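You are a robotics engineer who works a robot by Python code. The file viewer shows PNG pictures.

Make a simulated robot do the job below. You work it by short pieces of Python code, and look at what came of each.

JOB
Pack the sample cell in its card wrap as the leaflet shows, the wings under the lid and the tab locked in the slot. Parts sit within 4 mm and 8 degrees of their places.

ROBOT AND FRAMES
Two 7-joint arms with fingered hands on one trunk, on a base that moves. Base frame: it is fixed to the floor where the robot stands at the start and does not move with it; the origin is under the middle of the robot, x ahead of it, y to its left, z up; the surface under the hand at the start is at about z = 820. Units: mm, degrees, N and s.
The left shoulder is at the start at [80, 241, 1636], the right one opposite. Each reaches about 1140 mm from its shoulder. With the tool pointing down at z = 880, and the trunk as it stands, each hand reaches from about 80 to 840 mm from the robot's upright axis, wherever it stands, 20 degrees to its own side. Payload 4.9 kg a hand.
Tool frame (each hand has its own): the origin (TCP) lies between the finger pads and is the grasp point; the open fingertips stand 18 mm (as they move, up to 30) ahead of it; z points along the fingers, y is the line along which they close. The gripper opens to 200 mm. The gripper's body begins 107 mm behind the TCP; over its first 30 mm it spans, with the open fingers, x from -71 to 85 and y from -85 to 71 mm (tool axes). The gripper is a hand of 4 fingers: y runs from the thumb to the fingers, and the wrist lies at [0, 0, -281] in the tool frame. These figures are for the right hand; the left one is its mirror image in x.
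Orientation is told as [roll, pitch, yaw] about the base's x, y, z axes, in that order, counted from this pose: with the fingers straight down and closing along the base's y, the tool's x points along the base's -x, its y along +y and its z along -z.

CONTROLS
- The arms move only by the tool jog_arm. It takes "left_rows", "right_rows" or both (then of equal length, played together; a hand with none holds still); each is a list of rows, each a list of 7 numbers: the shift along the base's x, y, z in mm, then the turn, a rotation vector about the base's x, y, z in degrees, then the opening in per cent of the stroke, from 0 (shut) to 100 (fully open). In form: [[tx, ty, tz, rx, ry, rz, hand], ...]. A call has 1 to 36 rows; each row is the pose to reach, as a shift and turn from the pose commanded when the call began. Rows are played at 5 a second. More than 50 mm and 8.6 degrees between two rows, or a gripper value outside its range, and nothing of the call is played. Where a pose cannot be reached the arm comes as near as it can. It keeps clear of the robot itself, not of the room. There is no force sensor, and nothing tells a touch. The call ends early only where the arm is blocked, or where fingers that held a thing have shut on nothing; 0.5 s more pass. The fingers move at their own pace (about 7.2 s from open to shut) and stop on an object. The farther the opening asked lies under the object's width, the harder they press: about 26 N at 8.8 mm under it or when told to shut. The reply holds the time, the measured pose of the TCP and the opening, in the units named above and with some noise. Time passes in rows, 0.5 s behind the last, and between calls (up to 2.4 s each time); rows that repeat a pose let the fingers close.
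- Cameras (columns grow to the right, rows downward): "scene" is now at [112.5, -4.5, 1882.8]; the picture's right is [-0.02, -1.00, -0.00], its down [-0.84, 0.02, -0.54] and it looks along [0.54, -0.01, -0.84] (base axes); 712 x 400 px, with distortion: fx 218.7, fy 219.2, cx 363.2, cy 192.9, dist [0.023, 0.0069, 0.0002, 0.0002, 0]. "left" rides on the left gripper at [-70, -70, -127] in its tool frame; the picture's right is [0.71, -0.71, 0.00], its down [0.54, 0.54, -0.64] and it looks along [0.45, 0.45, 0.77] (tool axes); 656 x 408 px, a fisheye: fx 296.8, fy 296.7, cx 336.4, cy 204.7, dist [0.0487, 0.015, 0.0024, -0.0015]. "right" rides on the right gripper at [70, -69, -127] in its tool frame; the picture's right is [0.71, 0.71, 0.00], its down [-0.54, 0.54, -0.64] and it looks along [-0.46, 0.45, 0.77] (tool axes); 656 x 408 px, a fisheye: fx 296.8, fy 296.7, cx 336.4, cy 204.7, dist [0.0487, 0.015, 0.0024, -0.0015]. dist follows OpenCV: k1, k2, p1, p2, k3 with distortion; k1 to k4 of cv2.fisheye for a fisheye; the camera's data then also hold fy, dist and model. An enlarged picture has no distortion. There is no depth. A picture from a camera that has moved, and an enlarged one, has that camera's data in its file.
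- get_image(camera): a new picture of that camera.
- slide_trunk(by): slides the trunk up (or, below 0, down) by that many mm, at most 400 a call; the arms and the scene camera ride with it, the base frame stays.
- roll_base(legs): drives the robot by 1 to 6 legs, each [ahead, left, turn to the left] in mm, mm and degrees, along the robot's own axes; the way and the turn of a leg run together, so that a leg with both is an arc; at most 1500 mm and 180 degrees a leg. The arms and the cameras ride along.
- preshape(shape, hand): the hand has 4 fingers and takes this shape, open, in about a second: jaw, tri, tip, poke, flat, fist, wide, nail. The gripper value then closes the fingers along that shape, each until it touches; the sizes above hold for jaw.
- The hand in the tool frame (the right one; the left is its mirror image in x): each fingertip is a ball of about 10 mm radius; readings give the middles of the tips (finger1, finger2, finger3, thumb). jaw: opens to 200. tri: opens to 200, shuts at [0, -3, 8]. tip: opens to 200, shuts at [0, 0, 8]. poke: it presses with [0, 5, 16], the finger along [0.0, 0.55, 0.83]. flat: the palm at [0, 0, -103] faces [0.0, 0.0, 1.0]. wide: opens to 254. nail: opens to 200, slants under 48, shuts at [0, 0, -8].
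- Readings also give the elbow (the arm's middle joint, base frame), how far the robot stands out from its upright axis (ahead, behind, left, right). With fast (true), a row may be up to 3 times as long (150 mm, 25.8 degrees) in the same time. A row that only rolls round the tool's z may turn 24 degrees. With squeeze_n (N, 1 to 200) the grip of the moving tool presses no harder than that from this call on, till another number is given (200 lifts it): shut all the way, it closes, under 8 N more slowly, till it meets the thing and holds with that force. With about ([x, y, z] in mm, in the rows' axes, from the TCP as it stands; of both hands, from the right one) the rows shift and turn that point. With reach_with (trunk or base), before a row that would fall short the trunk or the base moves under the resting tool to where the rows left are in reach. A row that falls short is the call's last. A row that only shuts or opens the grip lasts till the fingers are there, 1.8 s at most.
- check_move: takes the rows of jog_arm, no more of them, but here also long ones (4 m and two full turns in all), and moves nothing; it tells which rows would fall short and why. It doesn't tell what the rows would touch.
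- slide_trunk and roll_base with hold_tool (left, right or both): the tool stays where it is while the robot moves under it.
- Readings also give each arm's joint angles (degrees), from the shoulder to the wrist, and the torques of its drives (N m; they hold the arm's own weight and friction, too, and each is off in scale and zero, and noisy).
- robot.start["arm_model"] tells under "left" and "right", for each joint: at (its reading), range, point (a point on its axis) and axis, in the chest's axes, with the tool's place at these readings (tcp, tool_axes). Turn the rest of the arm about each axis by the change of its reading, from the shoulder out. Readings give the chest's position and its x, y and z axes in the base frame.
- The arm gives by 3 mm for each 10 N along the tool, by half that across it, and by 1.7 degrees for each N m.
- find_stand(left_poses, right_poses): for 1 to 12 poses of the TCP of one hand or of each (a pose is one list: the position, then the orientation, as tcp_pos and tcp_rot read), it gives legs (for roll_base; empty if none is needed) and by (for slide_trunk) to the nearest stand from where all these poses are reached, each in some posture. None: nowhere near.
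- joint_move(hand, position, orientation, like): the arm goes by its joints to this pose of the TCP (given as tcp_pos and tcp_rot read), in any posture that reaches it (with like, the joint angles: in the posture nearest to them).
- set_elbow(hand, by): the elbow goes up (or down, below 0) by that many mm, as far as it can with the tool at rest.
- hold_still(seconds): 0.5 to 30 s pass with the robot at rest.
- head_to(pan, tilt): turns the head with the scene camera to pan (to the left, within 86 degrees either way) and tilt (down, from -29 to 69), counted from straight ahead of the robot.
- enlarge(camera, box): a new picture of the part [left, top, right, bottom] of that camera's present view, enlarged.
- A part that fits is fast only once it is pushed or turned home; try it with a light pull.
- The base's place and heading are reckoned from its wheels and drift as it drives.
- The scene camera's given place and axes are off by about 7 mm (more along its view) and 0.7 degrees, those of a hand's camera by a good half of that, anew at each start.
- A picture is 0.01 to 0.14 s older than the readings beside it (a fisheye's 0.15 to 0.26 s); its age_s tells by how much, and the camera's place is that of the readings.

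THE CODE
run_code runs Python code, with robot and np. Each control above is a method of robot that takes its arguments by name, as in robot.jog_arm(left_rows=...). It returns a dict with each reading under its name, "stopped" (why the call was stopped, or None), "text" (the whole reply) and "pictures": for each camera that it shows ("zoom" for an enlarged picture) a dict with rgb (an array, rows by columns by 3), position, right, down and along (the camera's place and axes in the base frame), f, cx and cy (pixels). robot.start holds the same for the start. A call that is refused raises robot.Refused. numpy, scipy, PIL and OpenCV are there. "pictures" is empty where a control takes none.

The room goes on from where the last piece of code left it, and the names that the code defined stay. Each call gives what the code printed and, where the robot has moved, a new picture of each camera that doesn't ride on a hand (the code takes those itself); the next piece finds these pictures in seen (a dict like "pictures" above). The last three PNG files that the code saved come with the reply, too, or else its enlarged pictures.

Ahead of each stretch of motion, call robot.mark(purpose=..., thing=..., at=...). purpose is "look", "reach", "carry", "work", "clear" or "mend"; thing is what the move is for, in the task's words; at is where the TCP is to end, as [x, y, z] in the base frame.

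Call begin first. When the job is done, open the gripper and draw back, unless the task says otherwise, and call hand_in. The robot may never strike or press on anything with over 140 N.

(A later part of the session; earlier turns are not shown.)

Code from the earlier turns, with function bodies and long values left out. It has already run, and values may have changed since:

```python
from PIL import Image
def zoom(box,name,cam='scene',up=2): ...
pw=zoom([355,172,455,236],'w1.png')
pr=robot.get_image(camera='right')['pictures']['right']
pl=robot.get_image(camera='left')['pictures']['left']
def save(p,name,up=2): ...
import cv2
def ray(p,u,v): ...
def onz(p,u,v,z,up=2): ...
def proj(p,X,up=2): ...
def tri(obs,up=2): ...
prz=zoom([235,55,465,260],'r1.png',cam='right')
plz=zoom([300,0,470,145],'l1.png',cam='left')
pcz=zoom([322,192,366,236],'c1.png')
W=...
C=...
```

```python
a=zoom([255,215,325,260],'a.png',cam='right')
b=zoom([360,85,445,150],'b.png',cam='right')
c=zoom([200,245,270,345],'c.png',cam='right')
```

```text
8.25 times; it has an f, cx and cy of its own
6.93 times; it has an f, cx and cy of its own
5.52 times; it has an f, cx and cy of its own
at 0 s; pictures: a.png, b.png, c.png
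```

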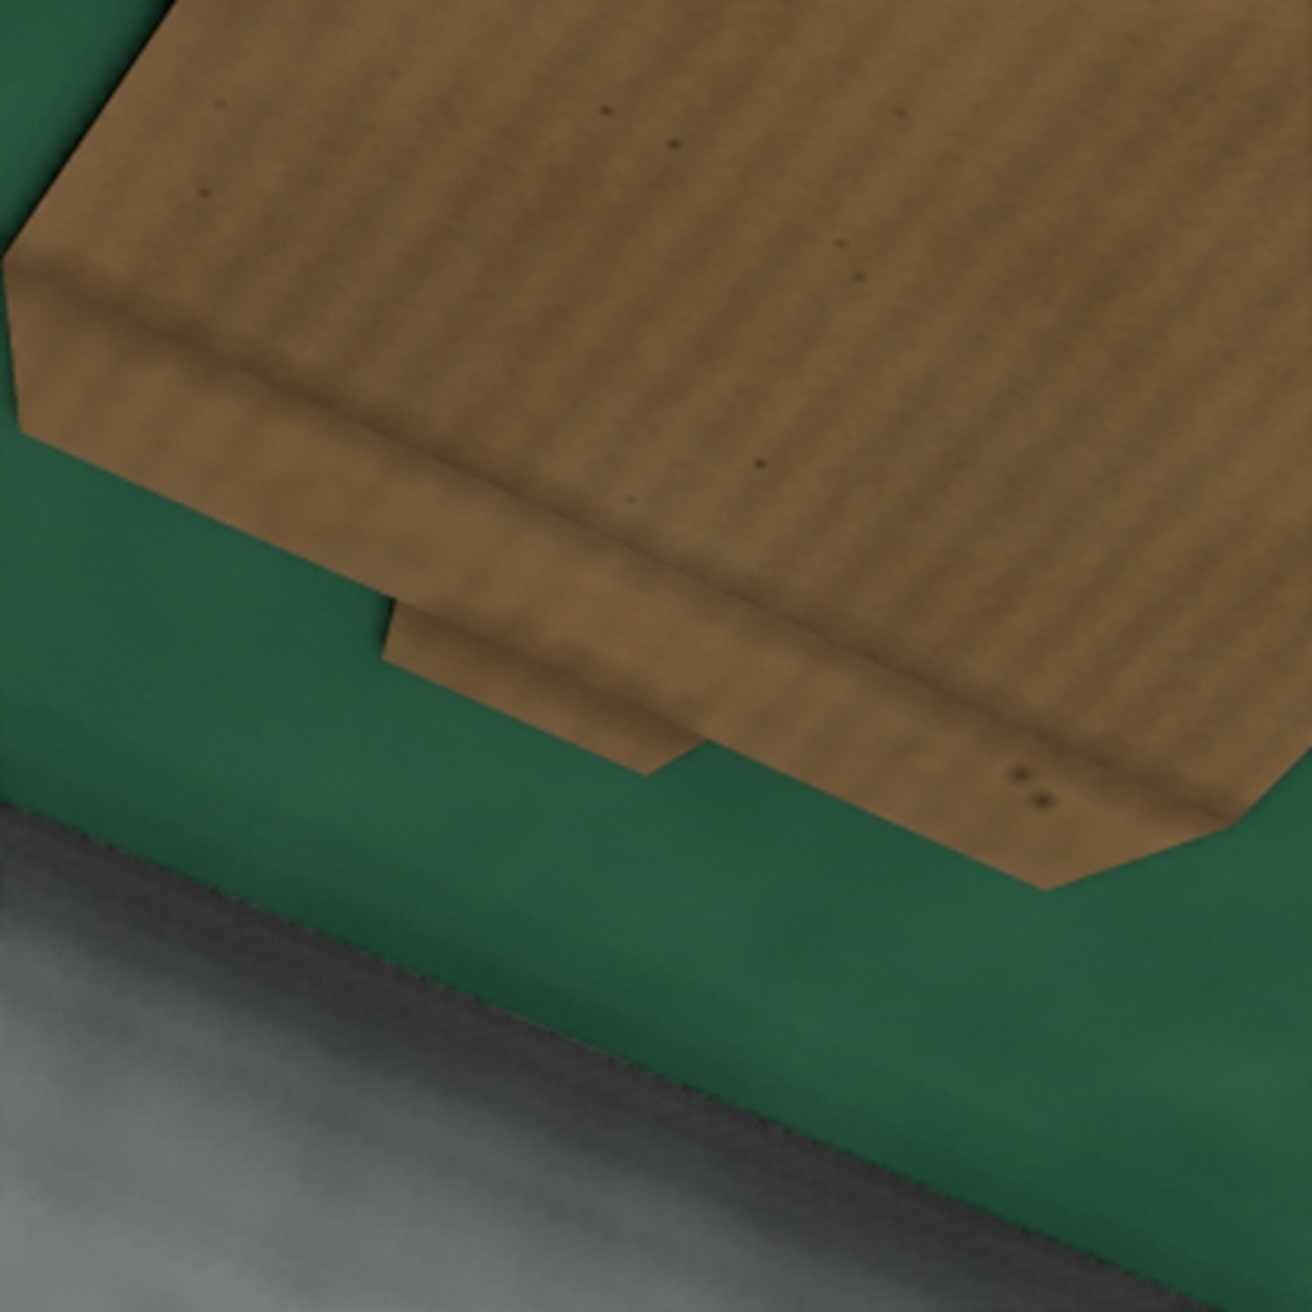

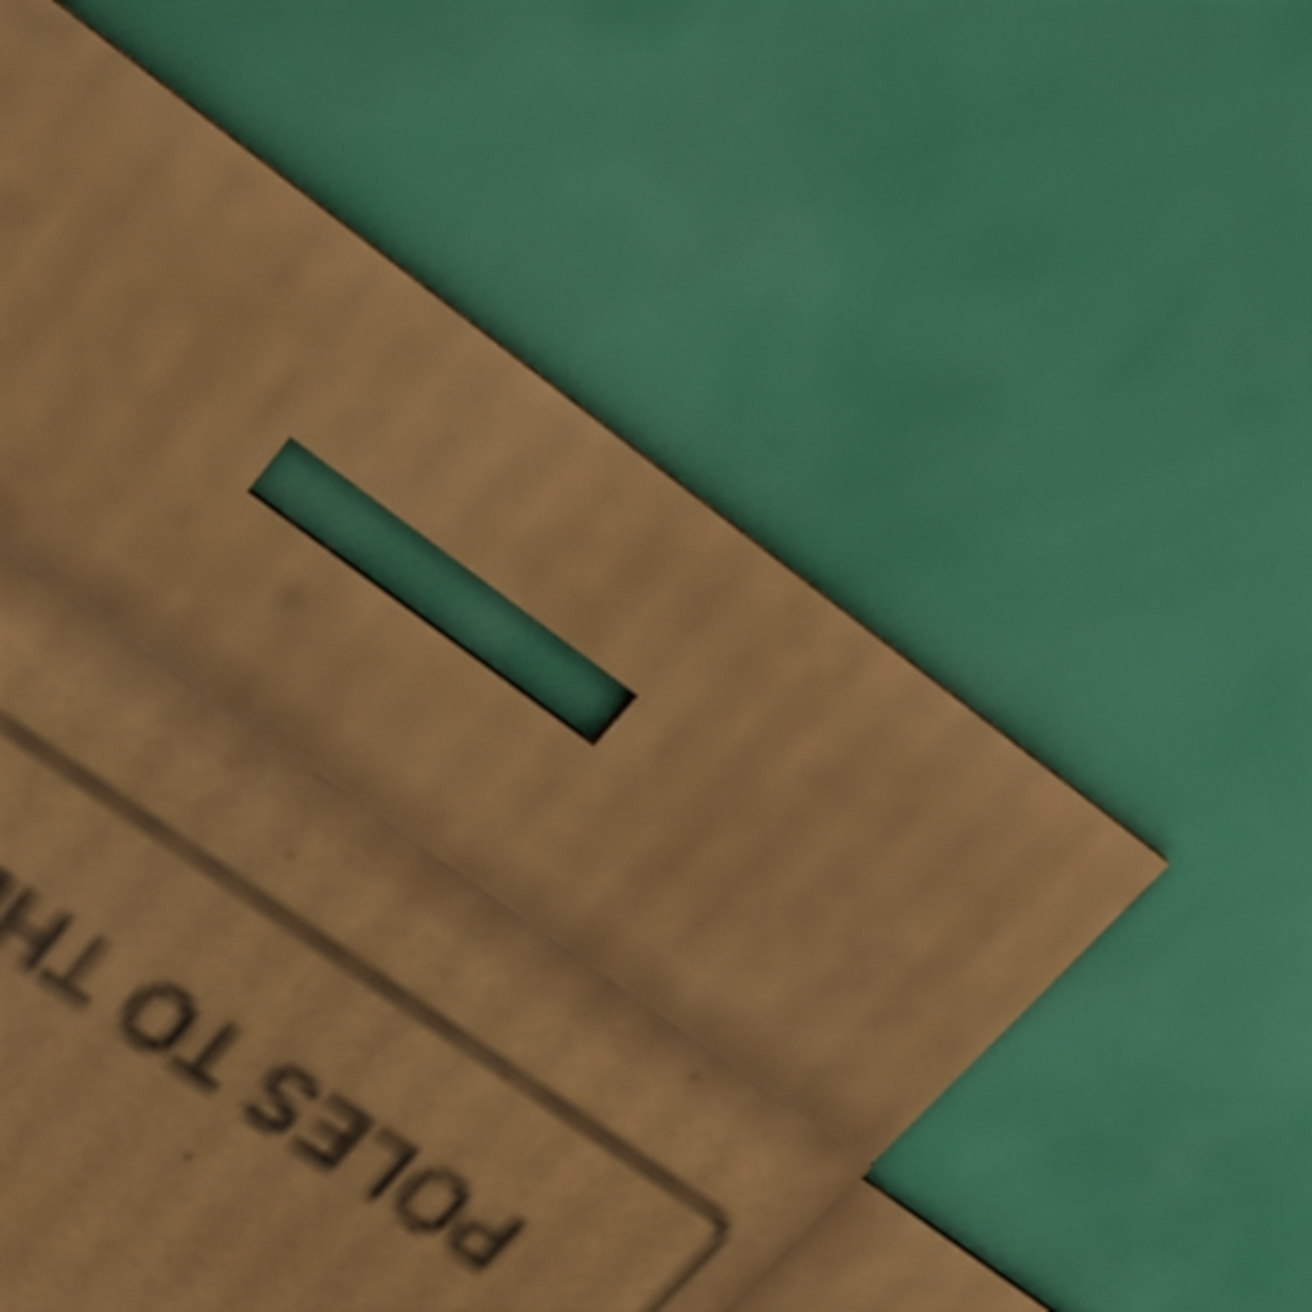

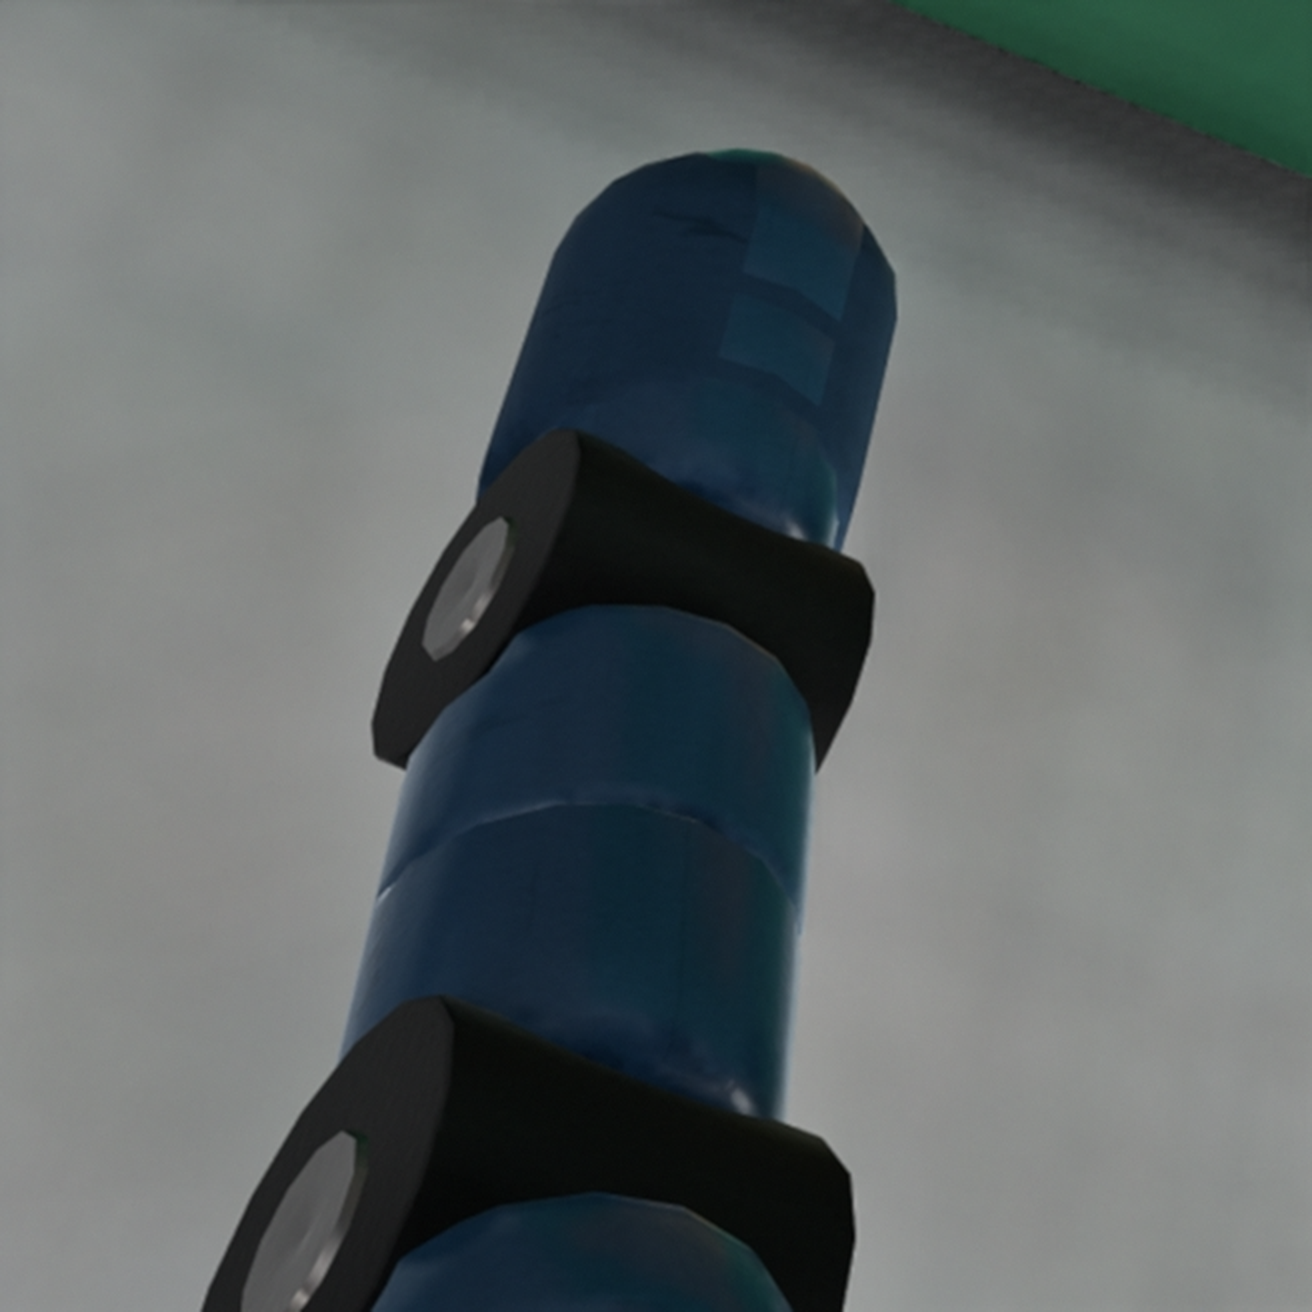

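```python
a=zoom([402,180,436,206],'a.png')
b=zoom([340,168,366,190],'b.png')
c=zoom([100,10,200,110],'c.png',cam='right')
```

```text
15.37 times; it has an f, cx and cy of its own
15.66 times; it has an f, cx and cy of its own
3.51 times; it has an f, cx and cy of its own
at 0 s; pictures: a.png, b.png, c.png
```

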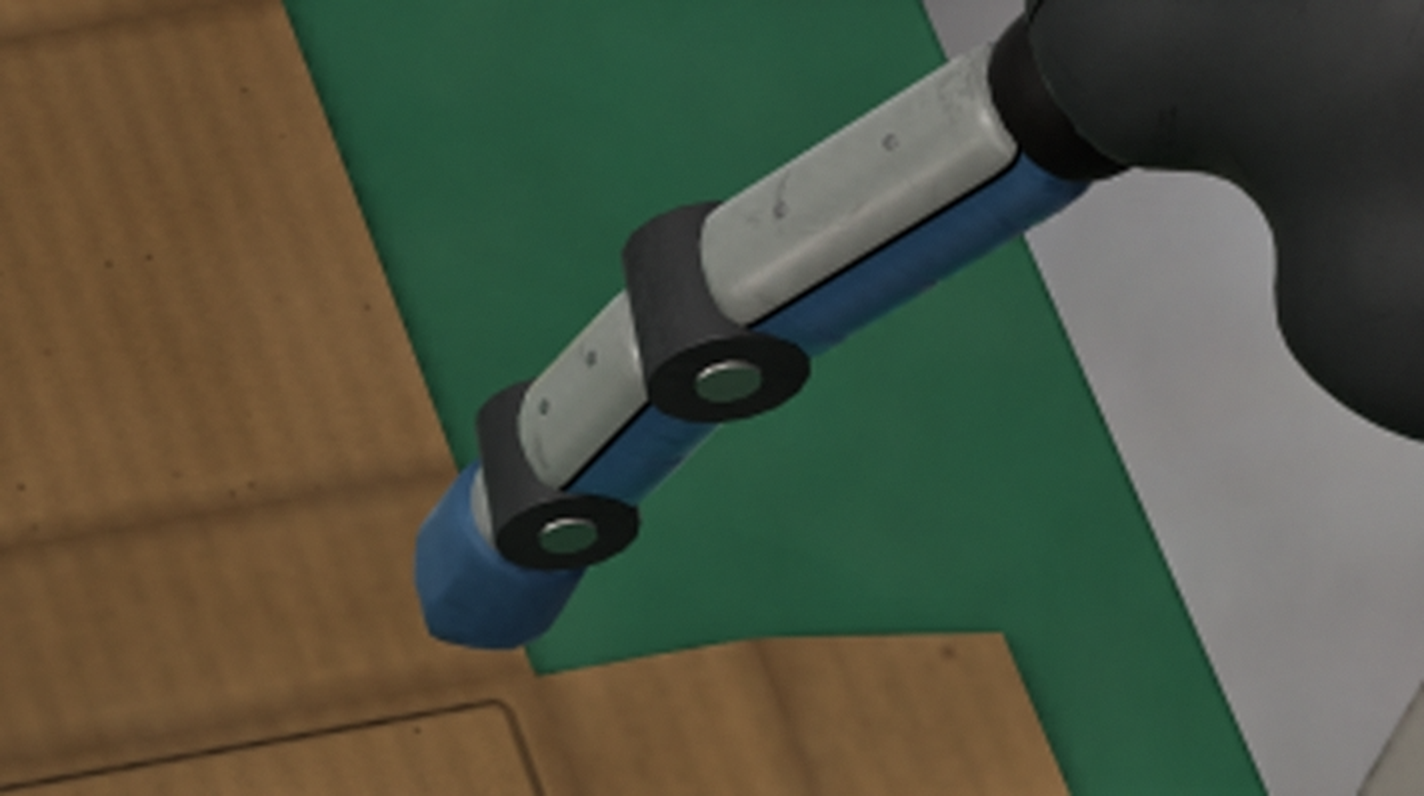

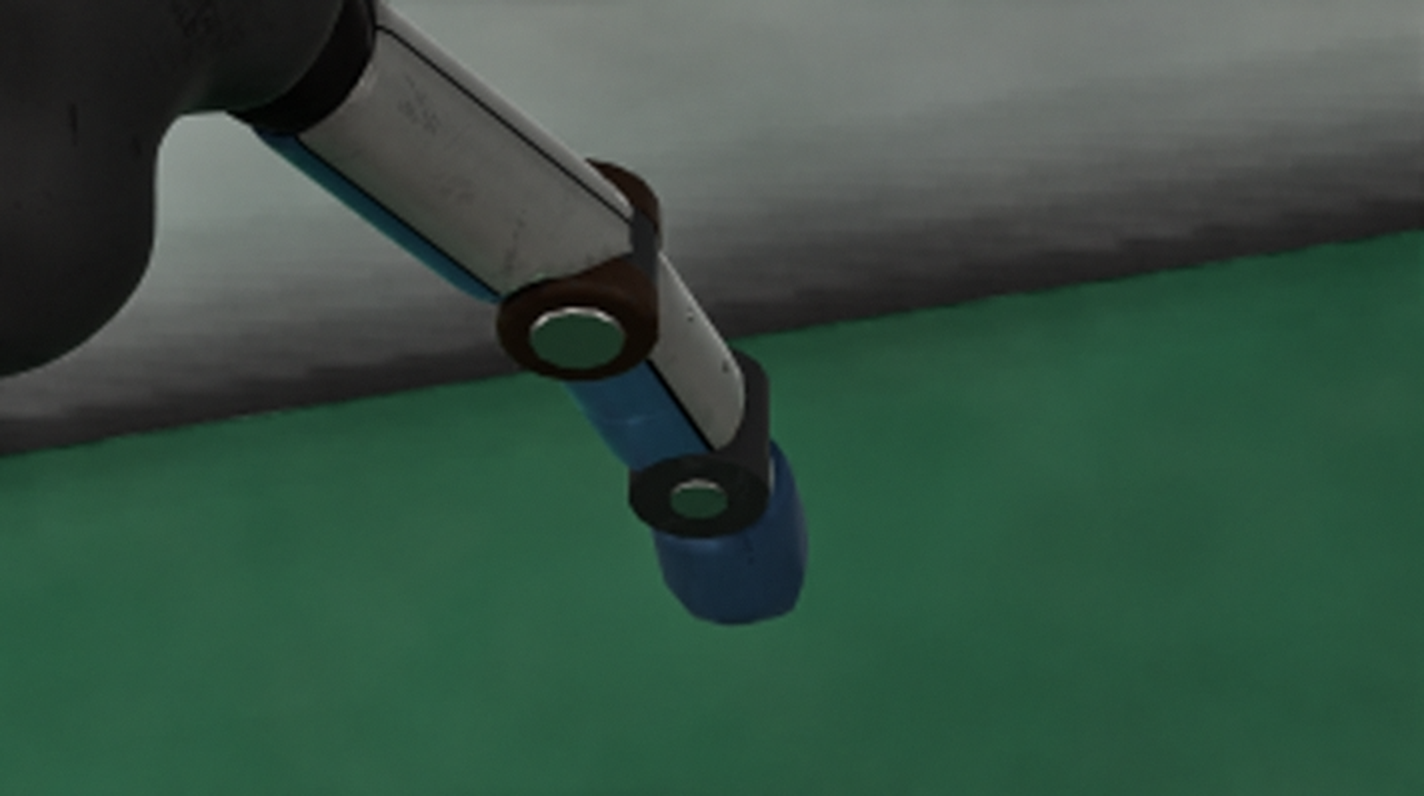

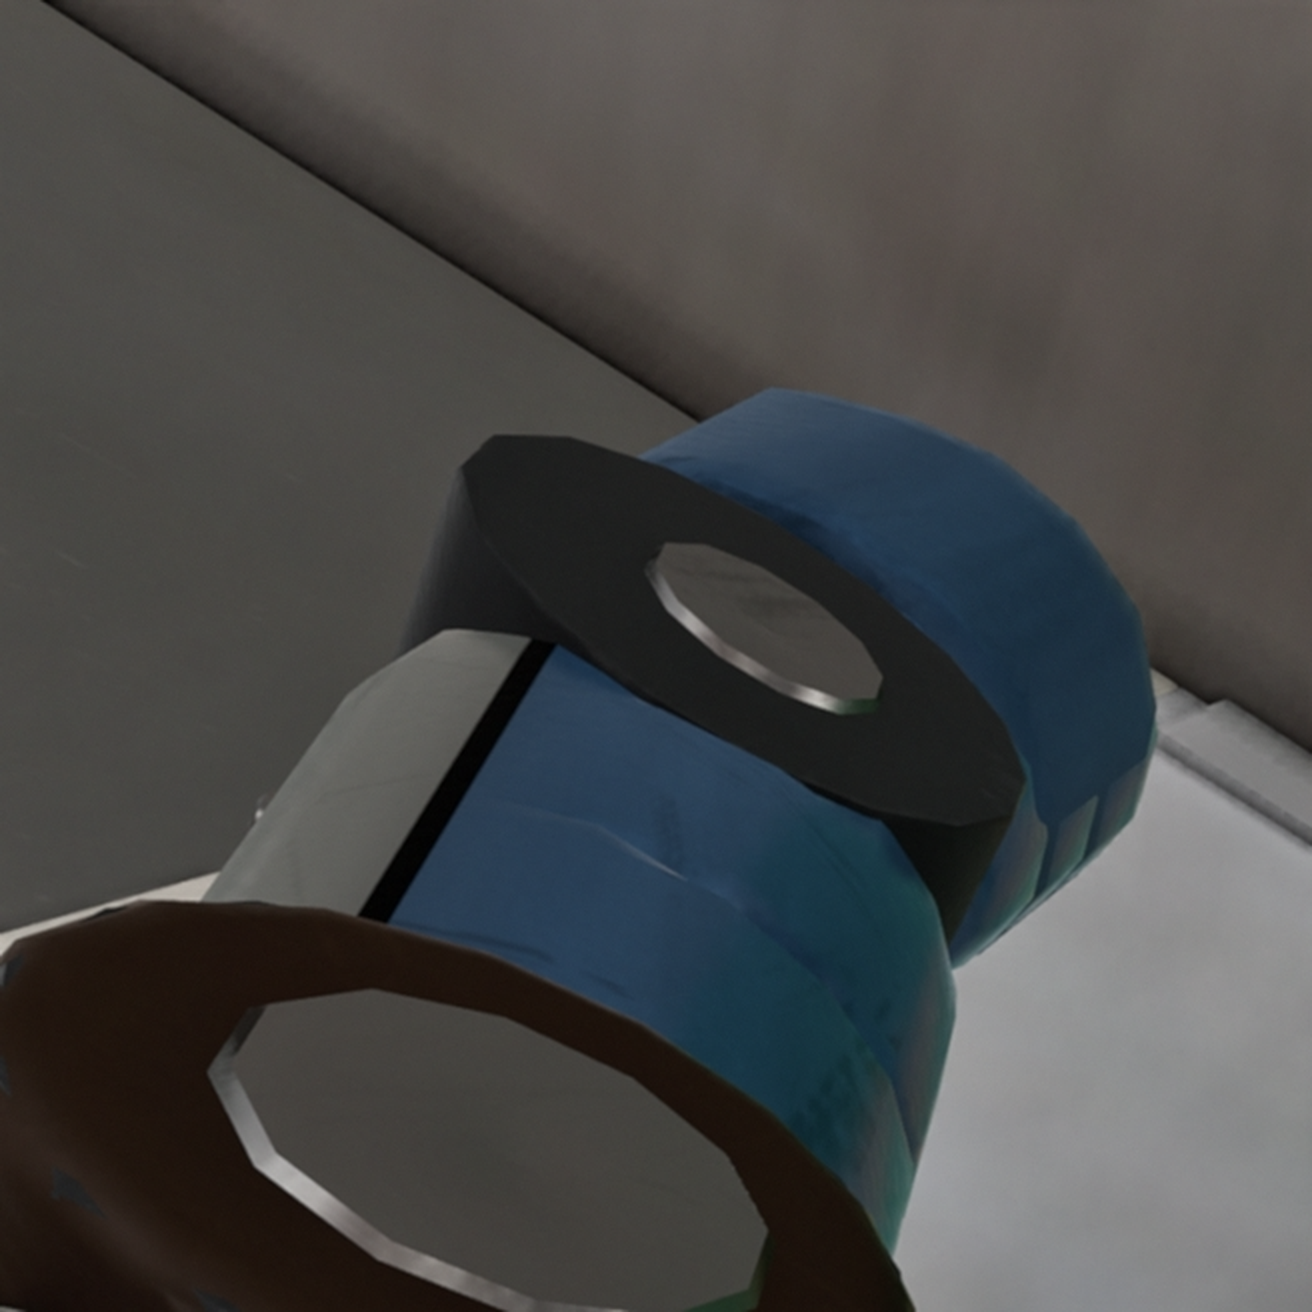

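```python
ps=robot.get_image(camera='scene')['pictures']['scene']
print({k:(v if k!='rgb' else v.shape) for k,v in ps.items()})
for n,uv in dict(backR=(419,165),frontR=(467,275),frontMid=(330,306),frontL=(263,319),backL=(215,195)).items():
    print(n,onz(ps,*uv,820,up=1))
print('stand',onz(pl,541,352,820),onz(pl,724,449,820),onz(pl,403,574,820))
print('r corner',onz(pr,358,419,820),onz(pr,556,0,820),onz(pr,995,680,820))
a=zoom([250,130,520,340],'a.png')
from scipy.spatial.transform import Rotation as Rot
R0=np.diag([-1.,1,-1])
def Rof(rpy): return Rot.from_euler('xyz',rpy,degrees=True).as_matrix()@R0
def rpyof(R): return Rot.from_matrix(R@R0.T).as_euler('xyz',degrees=True)
def rv(axis,deg): 
    a=np.array(axis,float); return Rot.from_rotvec(a/np.linalg.norm(a)*np.radians(deg)).as_matrix()
for yaw in (87.5,-92.5):
    R=rv([1,0,0],-18)@Rof([0,0,yaw])
    d=np.array([641,98,876])-np.array(robot.start['left_tcp_pos'])
    r=robot.check_move(left_rows=[[*d,*Rot.from_matrix(R@R0.T).as_rotvec(degrees=True),100]])
    print(r['text'])
```

```text
{'position': array([ 112.5,   -4.5, 1882.8]), 'right': array([-0., -1., -0.]), 'down': array([-0.8,  0. , -0.5]), 'along': array([ 0.5, -0. , -0.8]), 'f': 218.7, 'cx': 363.2, 'cy': 192.9, 'fy': 219.2, 'dist': array([0., 0., 0., 0., 0.]), 'model': 'radial', 'age_s': 0.073, 'rgb': (400, 712, 3)}
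backR [ 997.5 -370.3  820. ]
frontR [ 337.2 -486.5  820. ]
frontMid [220.6 138.5 820. ]
frontL [180.3 414.7 820. ]
backL [799.8 827.  820. ]
stand [623.6 342.3 820. ] [433.7 309.4 820. ] [552.1 751.3 820. ]
r corner [ 975.8 -368.9  820. ] [ 578.1 -442.8  820. ] [795.4 700.7 820. ]
1.92 times; it has an f, cx and cy of its own
every row is in reach
left fingertips at the last pose, as now bent (base frame): [[645.0, 201.0, 836.0], [530.0, 101.0, 868.0], [636.0, -8.0, 904.0], [750.0, 92.0, 871.0]]
every row is in reach
left fingertips at the last pose, as now bent (base frame): [[636.0, -8.0, 904.0], [750.0, 92.0, 871.0], [645.0, 201.0, 836.0], [530.0, 101.0, 868.0]]
at 0 s; pictures: scene, a.png
```

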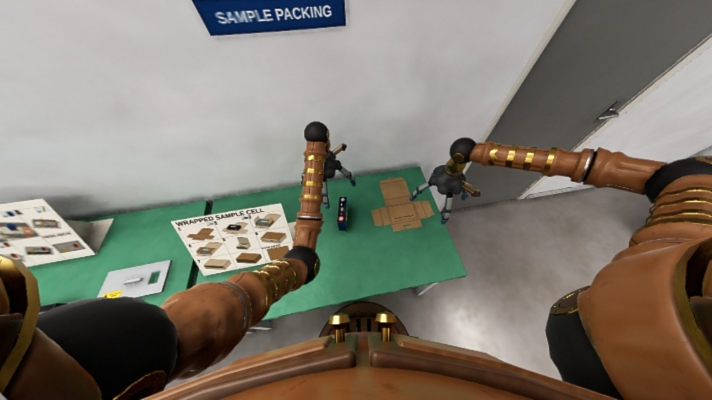

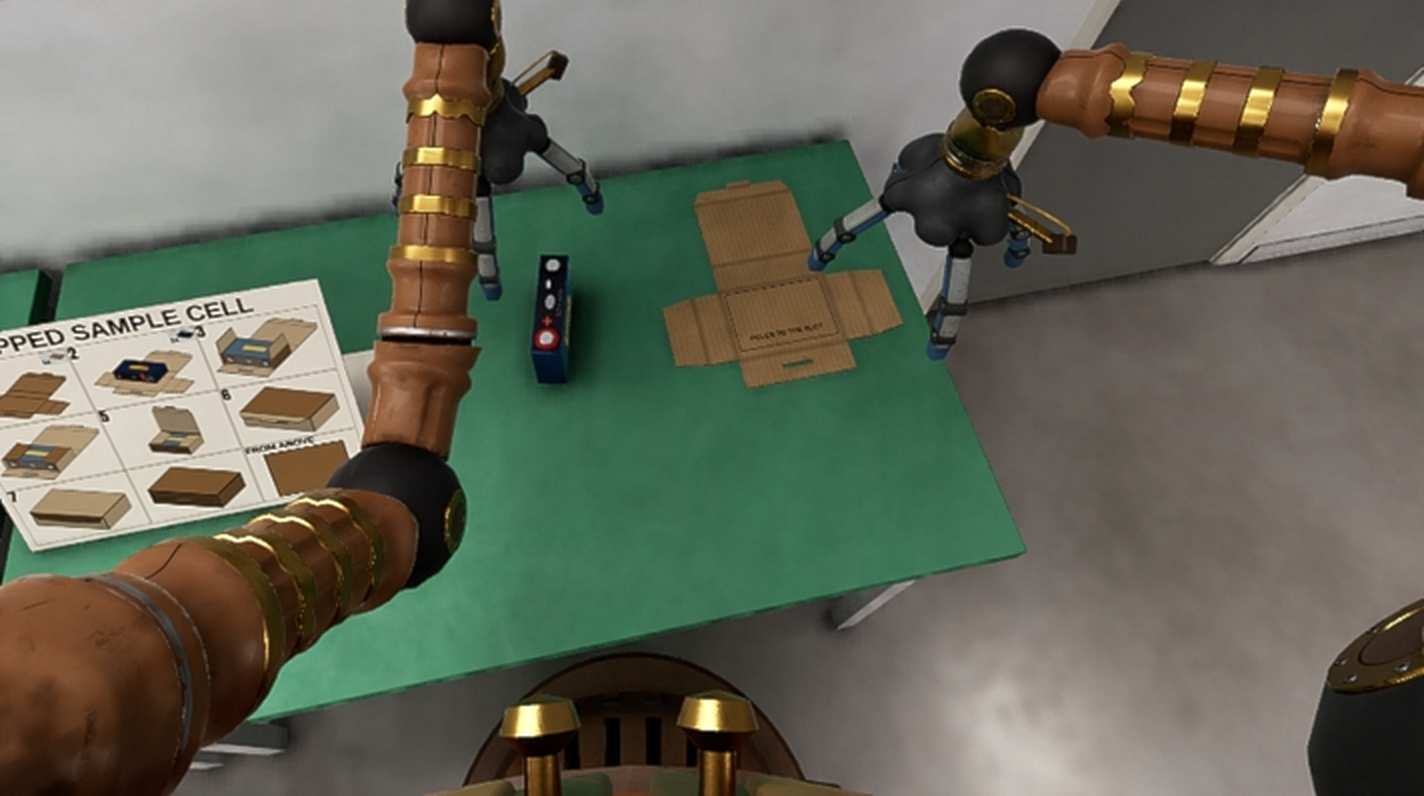

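```python
O=np.array([660,-228,820.]); YAW=10.5
def W2B(p): return O+rv([0,0,1],YAW)@np.array(p,float)
def B2W(p): return rv([0,0,1],YAW).T@(np.array(p,float)-O)
print('leg',B2W(onz(a,838,629,0)),B2W(onz(a,828,603,0)))
print('robot',B2W([2,2,820]))
print('base front',onz(a,635,652,150),onz(a,635,652,300))
print('wall foot',B2W(onz(a,975,302,0)),B2W(onz(a,1212,262,0)),B2W(onz(a,1424,230,0)))
print('table',B2W(onz(a,846,139,820)),B2W(onz(a,1025,548,820)),B2W(onz(a,260,712,820)))
print('wall foot r',B2W(onz(pr,390,92,0)),B2W(onz(pr,478,138,0)))
b=zoom([400,150,712,400],'b.png')
save(ps,'s.png')
```

```text
leg [-326.9 -145.7 -820. ] [-275.3 -141.7 -820. ]
robot [-605.1  346.1    0. ]
base front [313.1 -11.8 150. ] [295.8 -11.1 300. ]
wall foot [ 330.2 -741.1 -820. ] [  316.1 -1399.9  -820. ] [  292.  -2014.7  -820. ]
table [ 295.2 -199.3    0. ] [-361.  -196.3    0. ] [-352.6  711.9    0. ]
wall foot r [ 301.1 -522.6 -820. ] [ 297.5 -310.6 -820. ]
1.63 times; it has an f, cx and cy of its own
at 0 s; pictures: b.png, s.png
```

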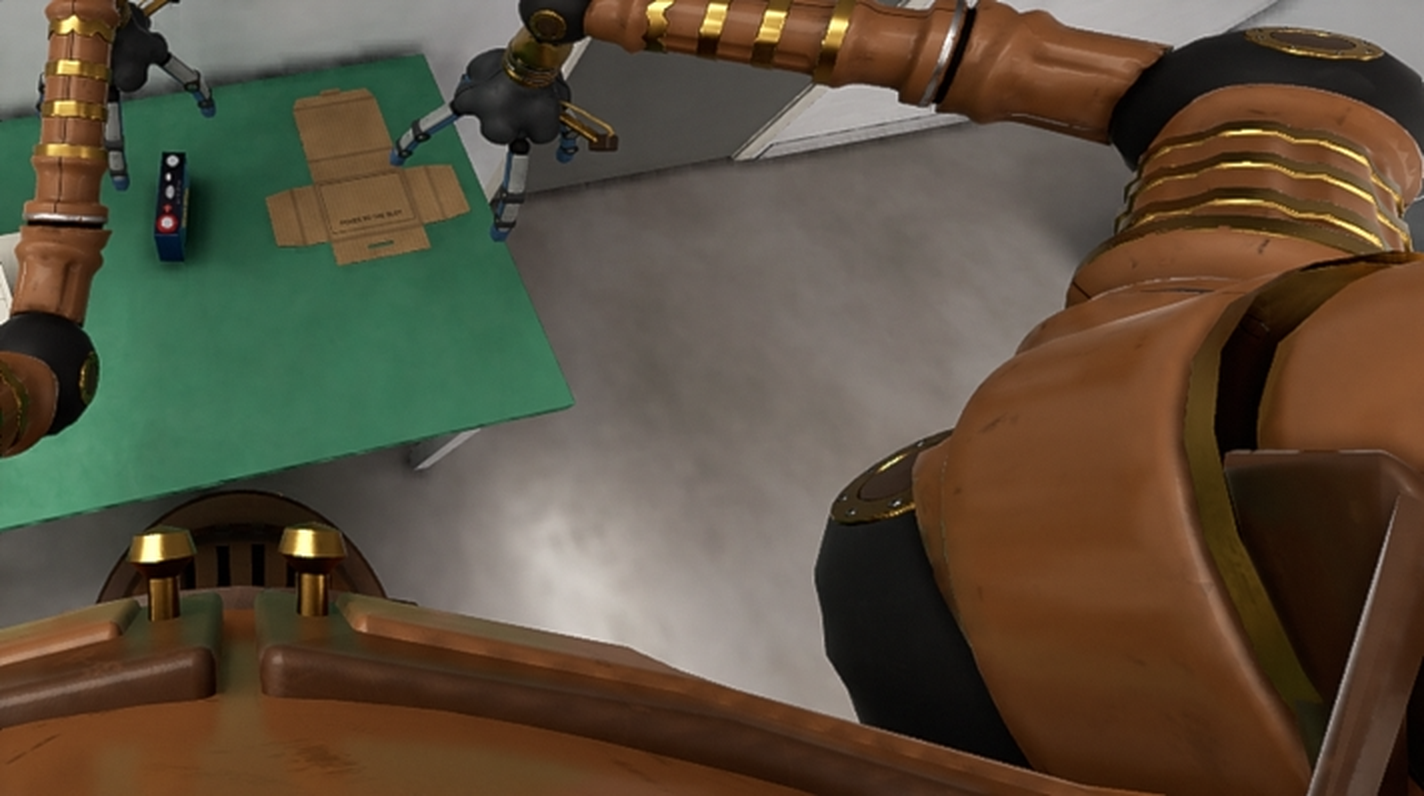

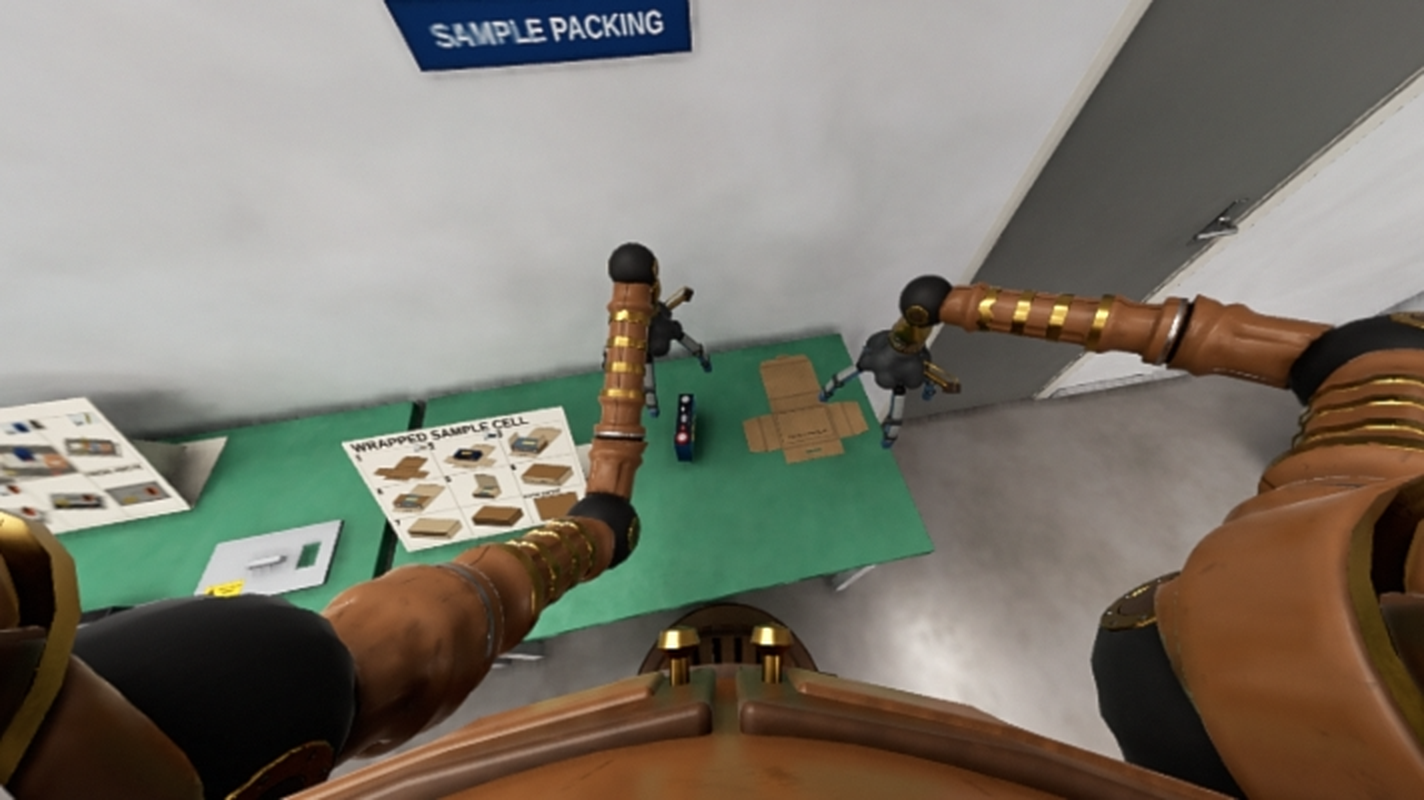

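```python
S=dict(robot.start)
CMD={'left':(np.array(S['left_tcp_pos'],float),Rof(S['left_tcp_rot'])),'right':(np.array(S['right_tcp_pos'],float),Rof(S['right_tcp_rot']))}
CMD={'left':(CMD['left'][0],Rof([0,0,0])),'right':(CMD['right'][0],Rof([0,0,0]))}
GR={'left':100.,'right':100.}
def upd(r,show=('left','right')):
    for k,v in r.items():
        if k not in('pictures',): S[k]=v
    print('t',S['clock'],'stopped:',r.get('stopped'))
    for h in show:
        print(h,'pos',S[h+'_tcp_pos'],'rot',S[h+'_tcp_rot'],'w',S[h+'_width'],'err',np.array(S[h+'_tcp_pos'])-CMD[h][0])
        print('  tips',S[h+'_fingertips']); print('  q',S[h+'_joint angles'],'tau',S[h+'_joint torques'],'elbow',S[h+'_elbow'])
robot.mark(purpose='reach',thing='sample cell',at=[641,100,876])
r=robot.preshape(shape='tip',hand='left'); upd(r,['left'])
z=zoom([290,130,390,225],'a.png')
```

```text
t 0.9 stopped: None
left pos [670.1, 141.1, 1095.2] rot [0.1, 0.1, 0.0] w 200.1 err [ 0.2 -0.1  0.3]
  tips [[-140.8, 0.4, -8.0], [0.4, 109.7, 8.2], [141.5, -0.1, -8.1], [-0.2, -110.1, 8.2]]
  q [-20.4, 22.3, 14.2, 94.2, -6.0, -115.6, 94.6] tau [1.81, 17.8, 2.39, 11.53, 0.31, 0.04, -0.47] elbow [277.7, 178.9, 1235.3]
4.20 times; it has an f, cx and cy of its own
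at 1 s; pictures: scene, a.png
```

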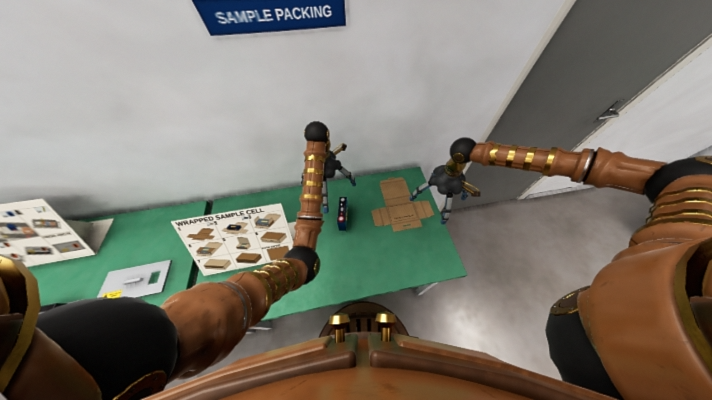

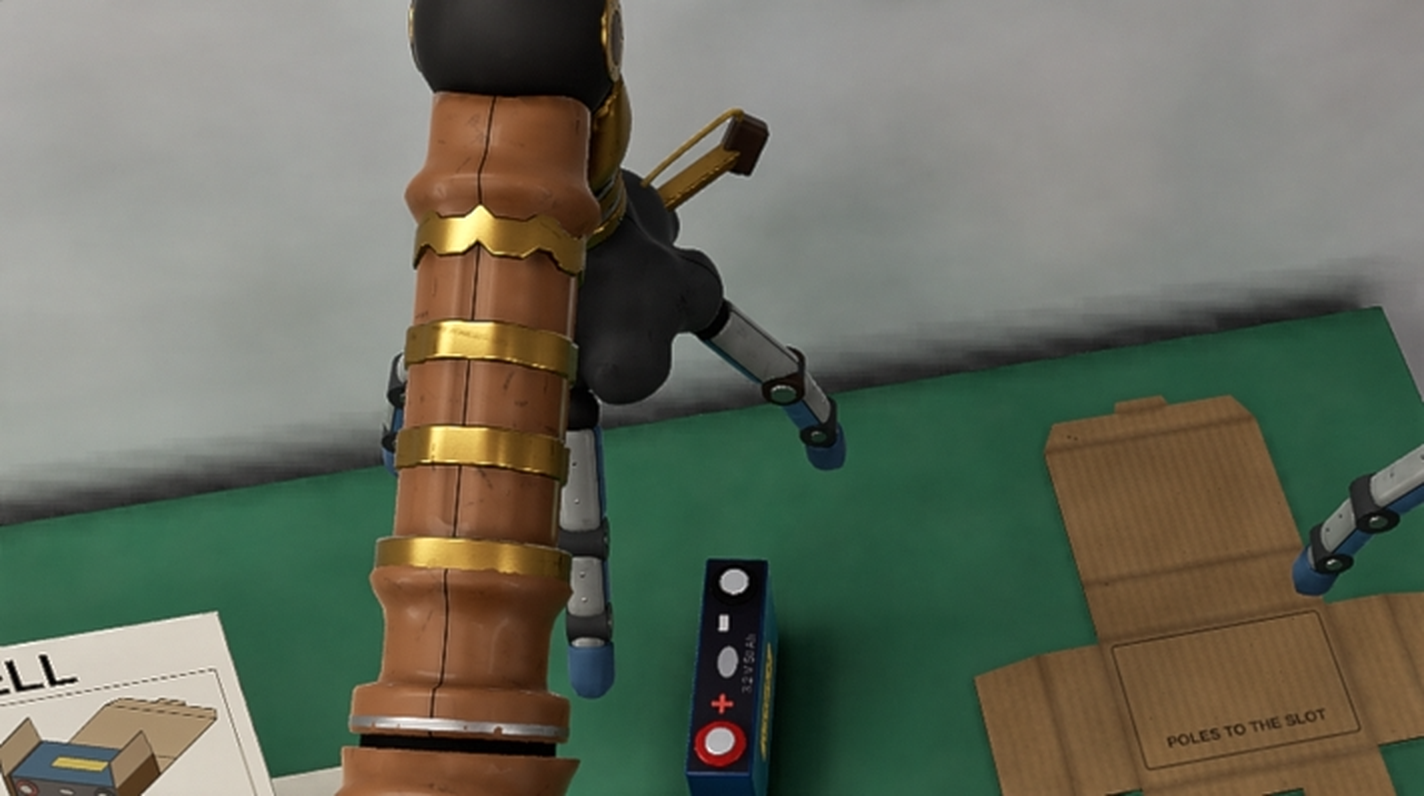

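```python
from scipy.spatial.transform import Slerp
def interp(a,b,n,ease=True):
    sl=Slerp([0,1],Rot.from_matrix([a[1],b[1]])); out=[]
    for i in range(1,n+1):
        t=i/n
        if ease: t=0.5*t+0.5*(3*t*t-2*t**3)
        out.append((a[0]+(b[0]-a[0])*t,sl(min(t,1)).as_matrix()))
    return out
def nrows(a,b,mm=30,deg=6):
    return max(1,int(np.ceil(max(np.linalg.norm(b[0]-a[0])/mm,np.degrees(Rot.from_matrix(b[1]@a[1].T).magnitude())/deg))))
def seg(a,b,mm=30,deg=6,ease=True): return interp(a,b,nrows(a,b,mm,deg),ease)
def rows_of(h,poses,g=None):
    p0,Rr=CMD[h]; out=[]
    for i,ps_ in enumerate(poses):
        gg=GR[h] if g is None else (g[i] if hasattr(g,'__len__') else g)
        out.append([*map(float,ps_[0]-p0),*map(float,Rot.from_matrix(ps_[1]@Rr.T).as_rotvec(degrees=True)),float(gg)])
    return out
def check(left=None,right=None):
    kw={}
    if left: kw['left_rows']=rows_of('left',left)
    if right: kw['right_rows']=rows_of('right',right)
    t=robot.check_move(**kw)['text']; print(t); return t.startswith('every row is in reach')
LOG=[]
def play(left=None,right=None,gl=None,gr=None,**kw):
    P={h:list(v) for h,v in (('left',left),('right',right)) if v}; G={'left':gl,'right':gr}
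    n=max(len(v) for v in P.values())
    assert n<=36,n
    for h in P: 
        P[h]+= [P[h][-1]]*(n-len(P[h])); kw[h+'_rows']=rows_of(h,P[h],G[h])
    r=robot.jog_arm(**kw)
    for h in P:
        GR[h]=kw[h+'_rows'][-1][6]
        if r.get('stopped'): CMD[h]=(np.array(r[h+'_tcp_pos'],float),Rof(r[h+'_tcp_rot']))
        else: CMD[h]=(np.array(P[h][-1][0],float),P[h][-1][1])
    upd(r,list(P)); LOG.append((dict(CMD),dict(S)))
    if r.get('stopped'): print(r['text'])
    return r
cyaw=-2.5
cx_=rv([0,0,1],cyaw)@np.array([1.,0,0]); cy_=rv([0,0,1],cyaw)@np.array([0,1.,0])
Cc=np.array([640.8,93.2,820])
def pinch(P,tilt,yaw=cyaw-90):
    R=rv(cx_,tilt)@Rof([0,0,yaw]); return (P-R@np.array([0,0,8.]),R)
G0=Cc+cy_*4+[0,0,49]
pre=pinch(G0+cy_*22+[0,0,85],-14)
path=seg(CMD['left'],pre)
if check(left=path):
    play(left=path,gl=92)
    pl2=robot.get_image(camera='left')['pictures']['left']; save(pl2,'l.png'); S_l2=dict(S)
    ps2=zoom([300,165,400,250],'a.png')
```

```text
every row is in reach
left fingertips at the last pose, as now bent (base frame): [[635.0, -13.0, 1005.0], [751.0, 115.0, 955.0], [647.0, 261.0, 937.0], [531.0, 125.0, 955.0]]
t 4.7 stopped: None
left pos [641.3, 121.9, 962.3] rot [-0.1, -14.1, -92.3] w 184.2 err [-0.7  0.8  0.5]
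  tips [[-146.3, -0.1, -12.8], [0.1, 101.2, 7.7], [145.3, 0.8, -13.8], [0.4, -101.4, 7.5]]
  q [-9.2, 13.9, 5.3, 85.3, 13.0, -98.3, 3.8] tau [1.94, 15.94, 2.82, 12.65, 0.87, -0.08, -0.48] elbow [225.0, 221.6, 1211.7]
4.70 times; it has an f, cx and cy of its own
at 5 s; pictures: scene, l.png, a.png
```

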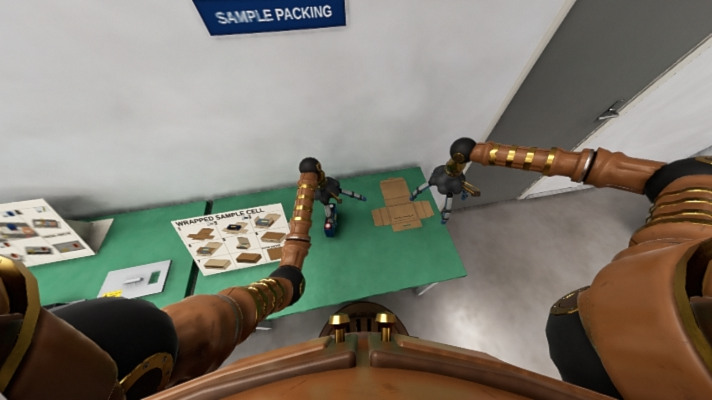

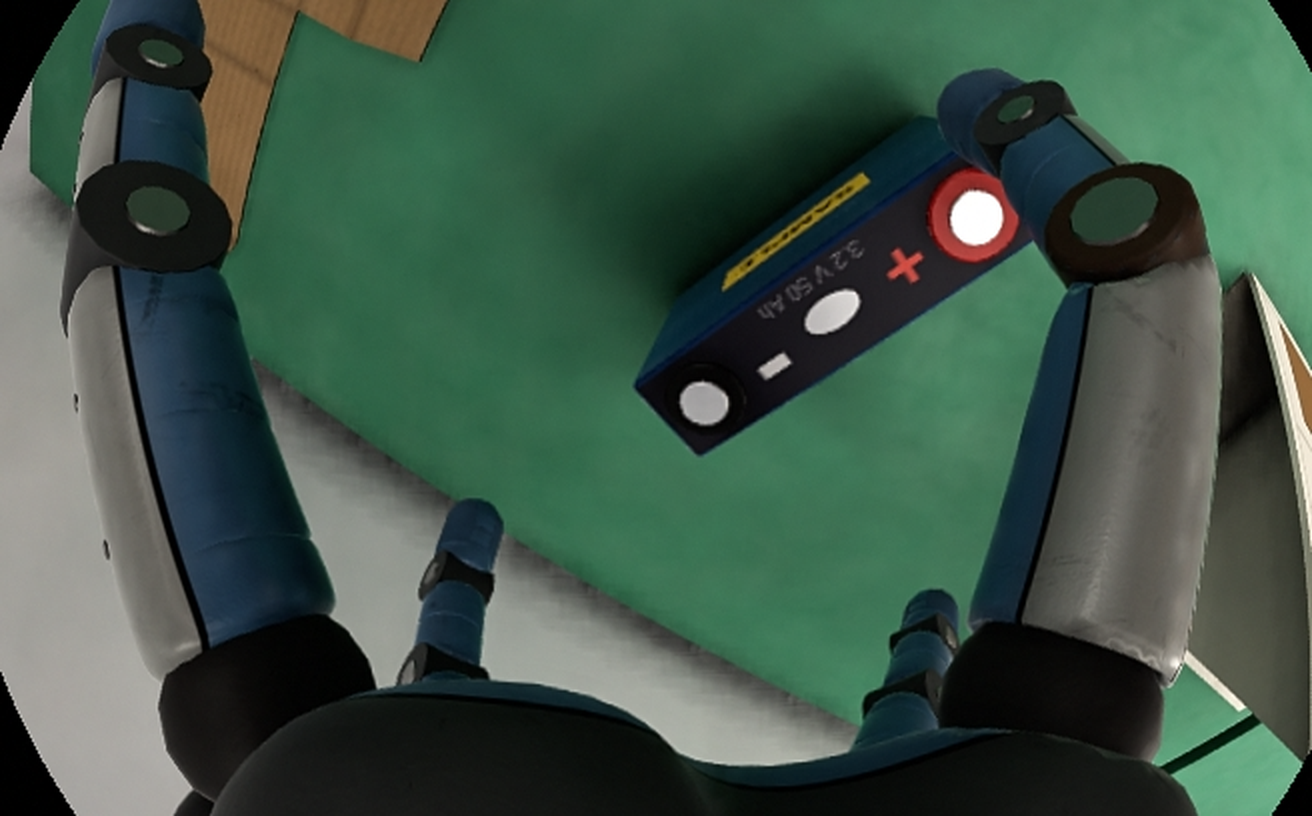

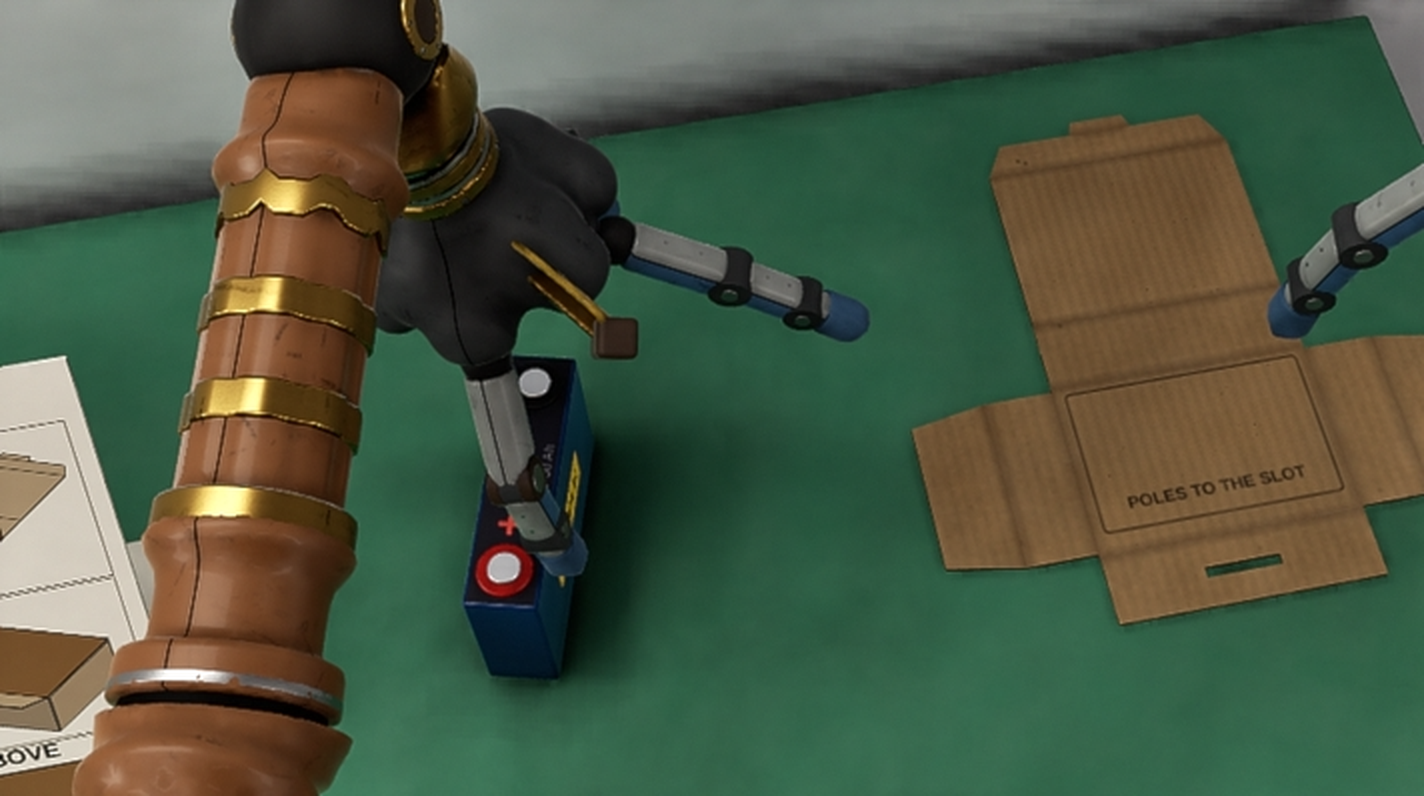

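```python
plz2=zoom([305,45,525,235],'l.png',cam='left')
plz3=zoom([100,0,240,130],'l2.png',cam='left')
```

```text
2.44 times; it has an f, cx and cy of its own
2.72 times; it has an f, cx and cy of its own
at 5 s; pictures: l.png, l2.png
```

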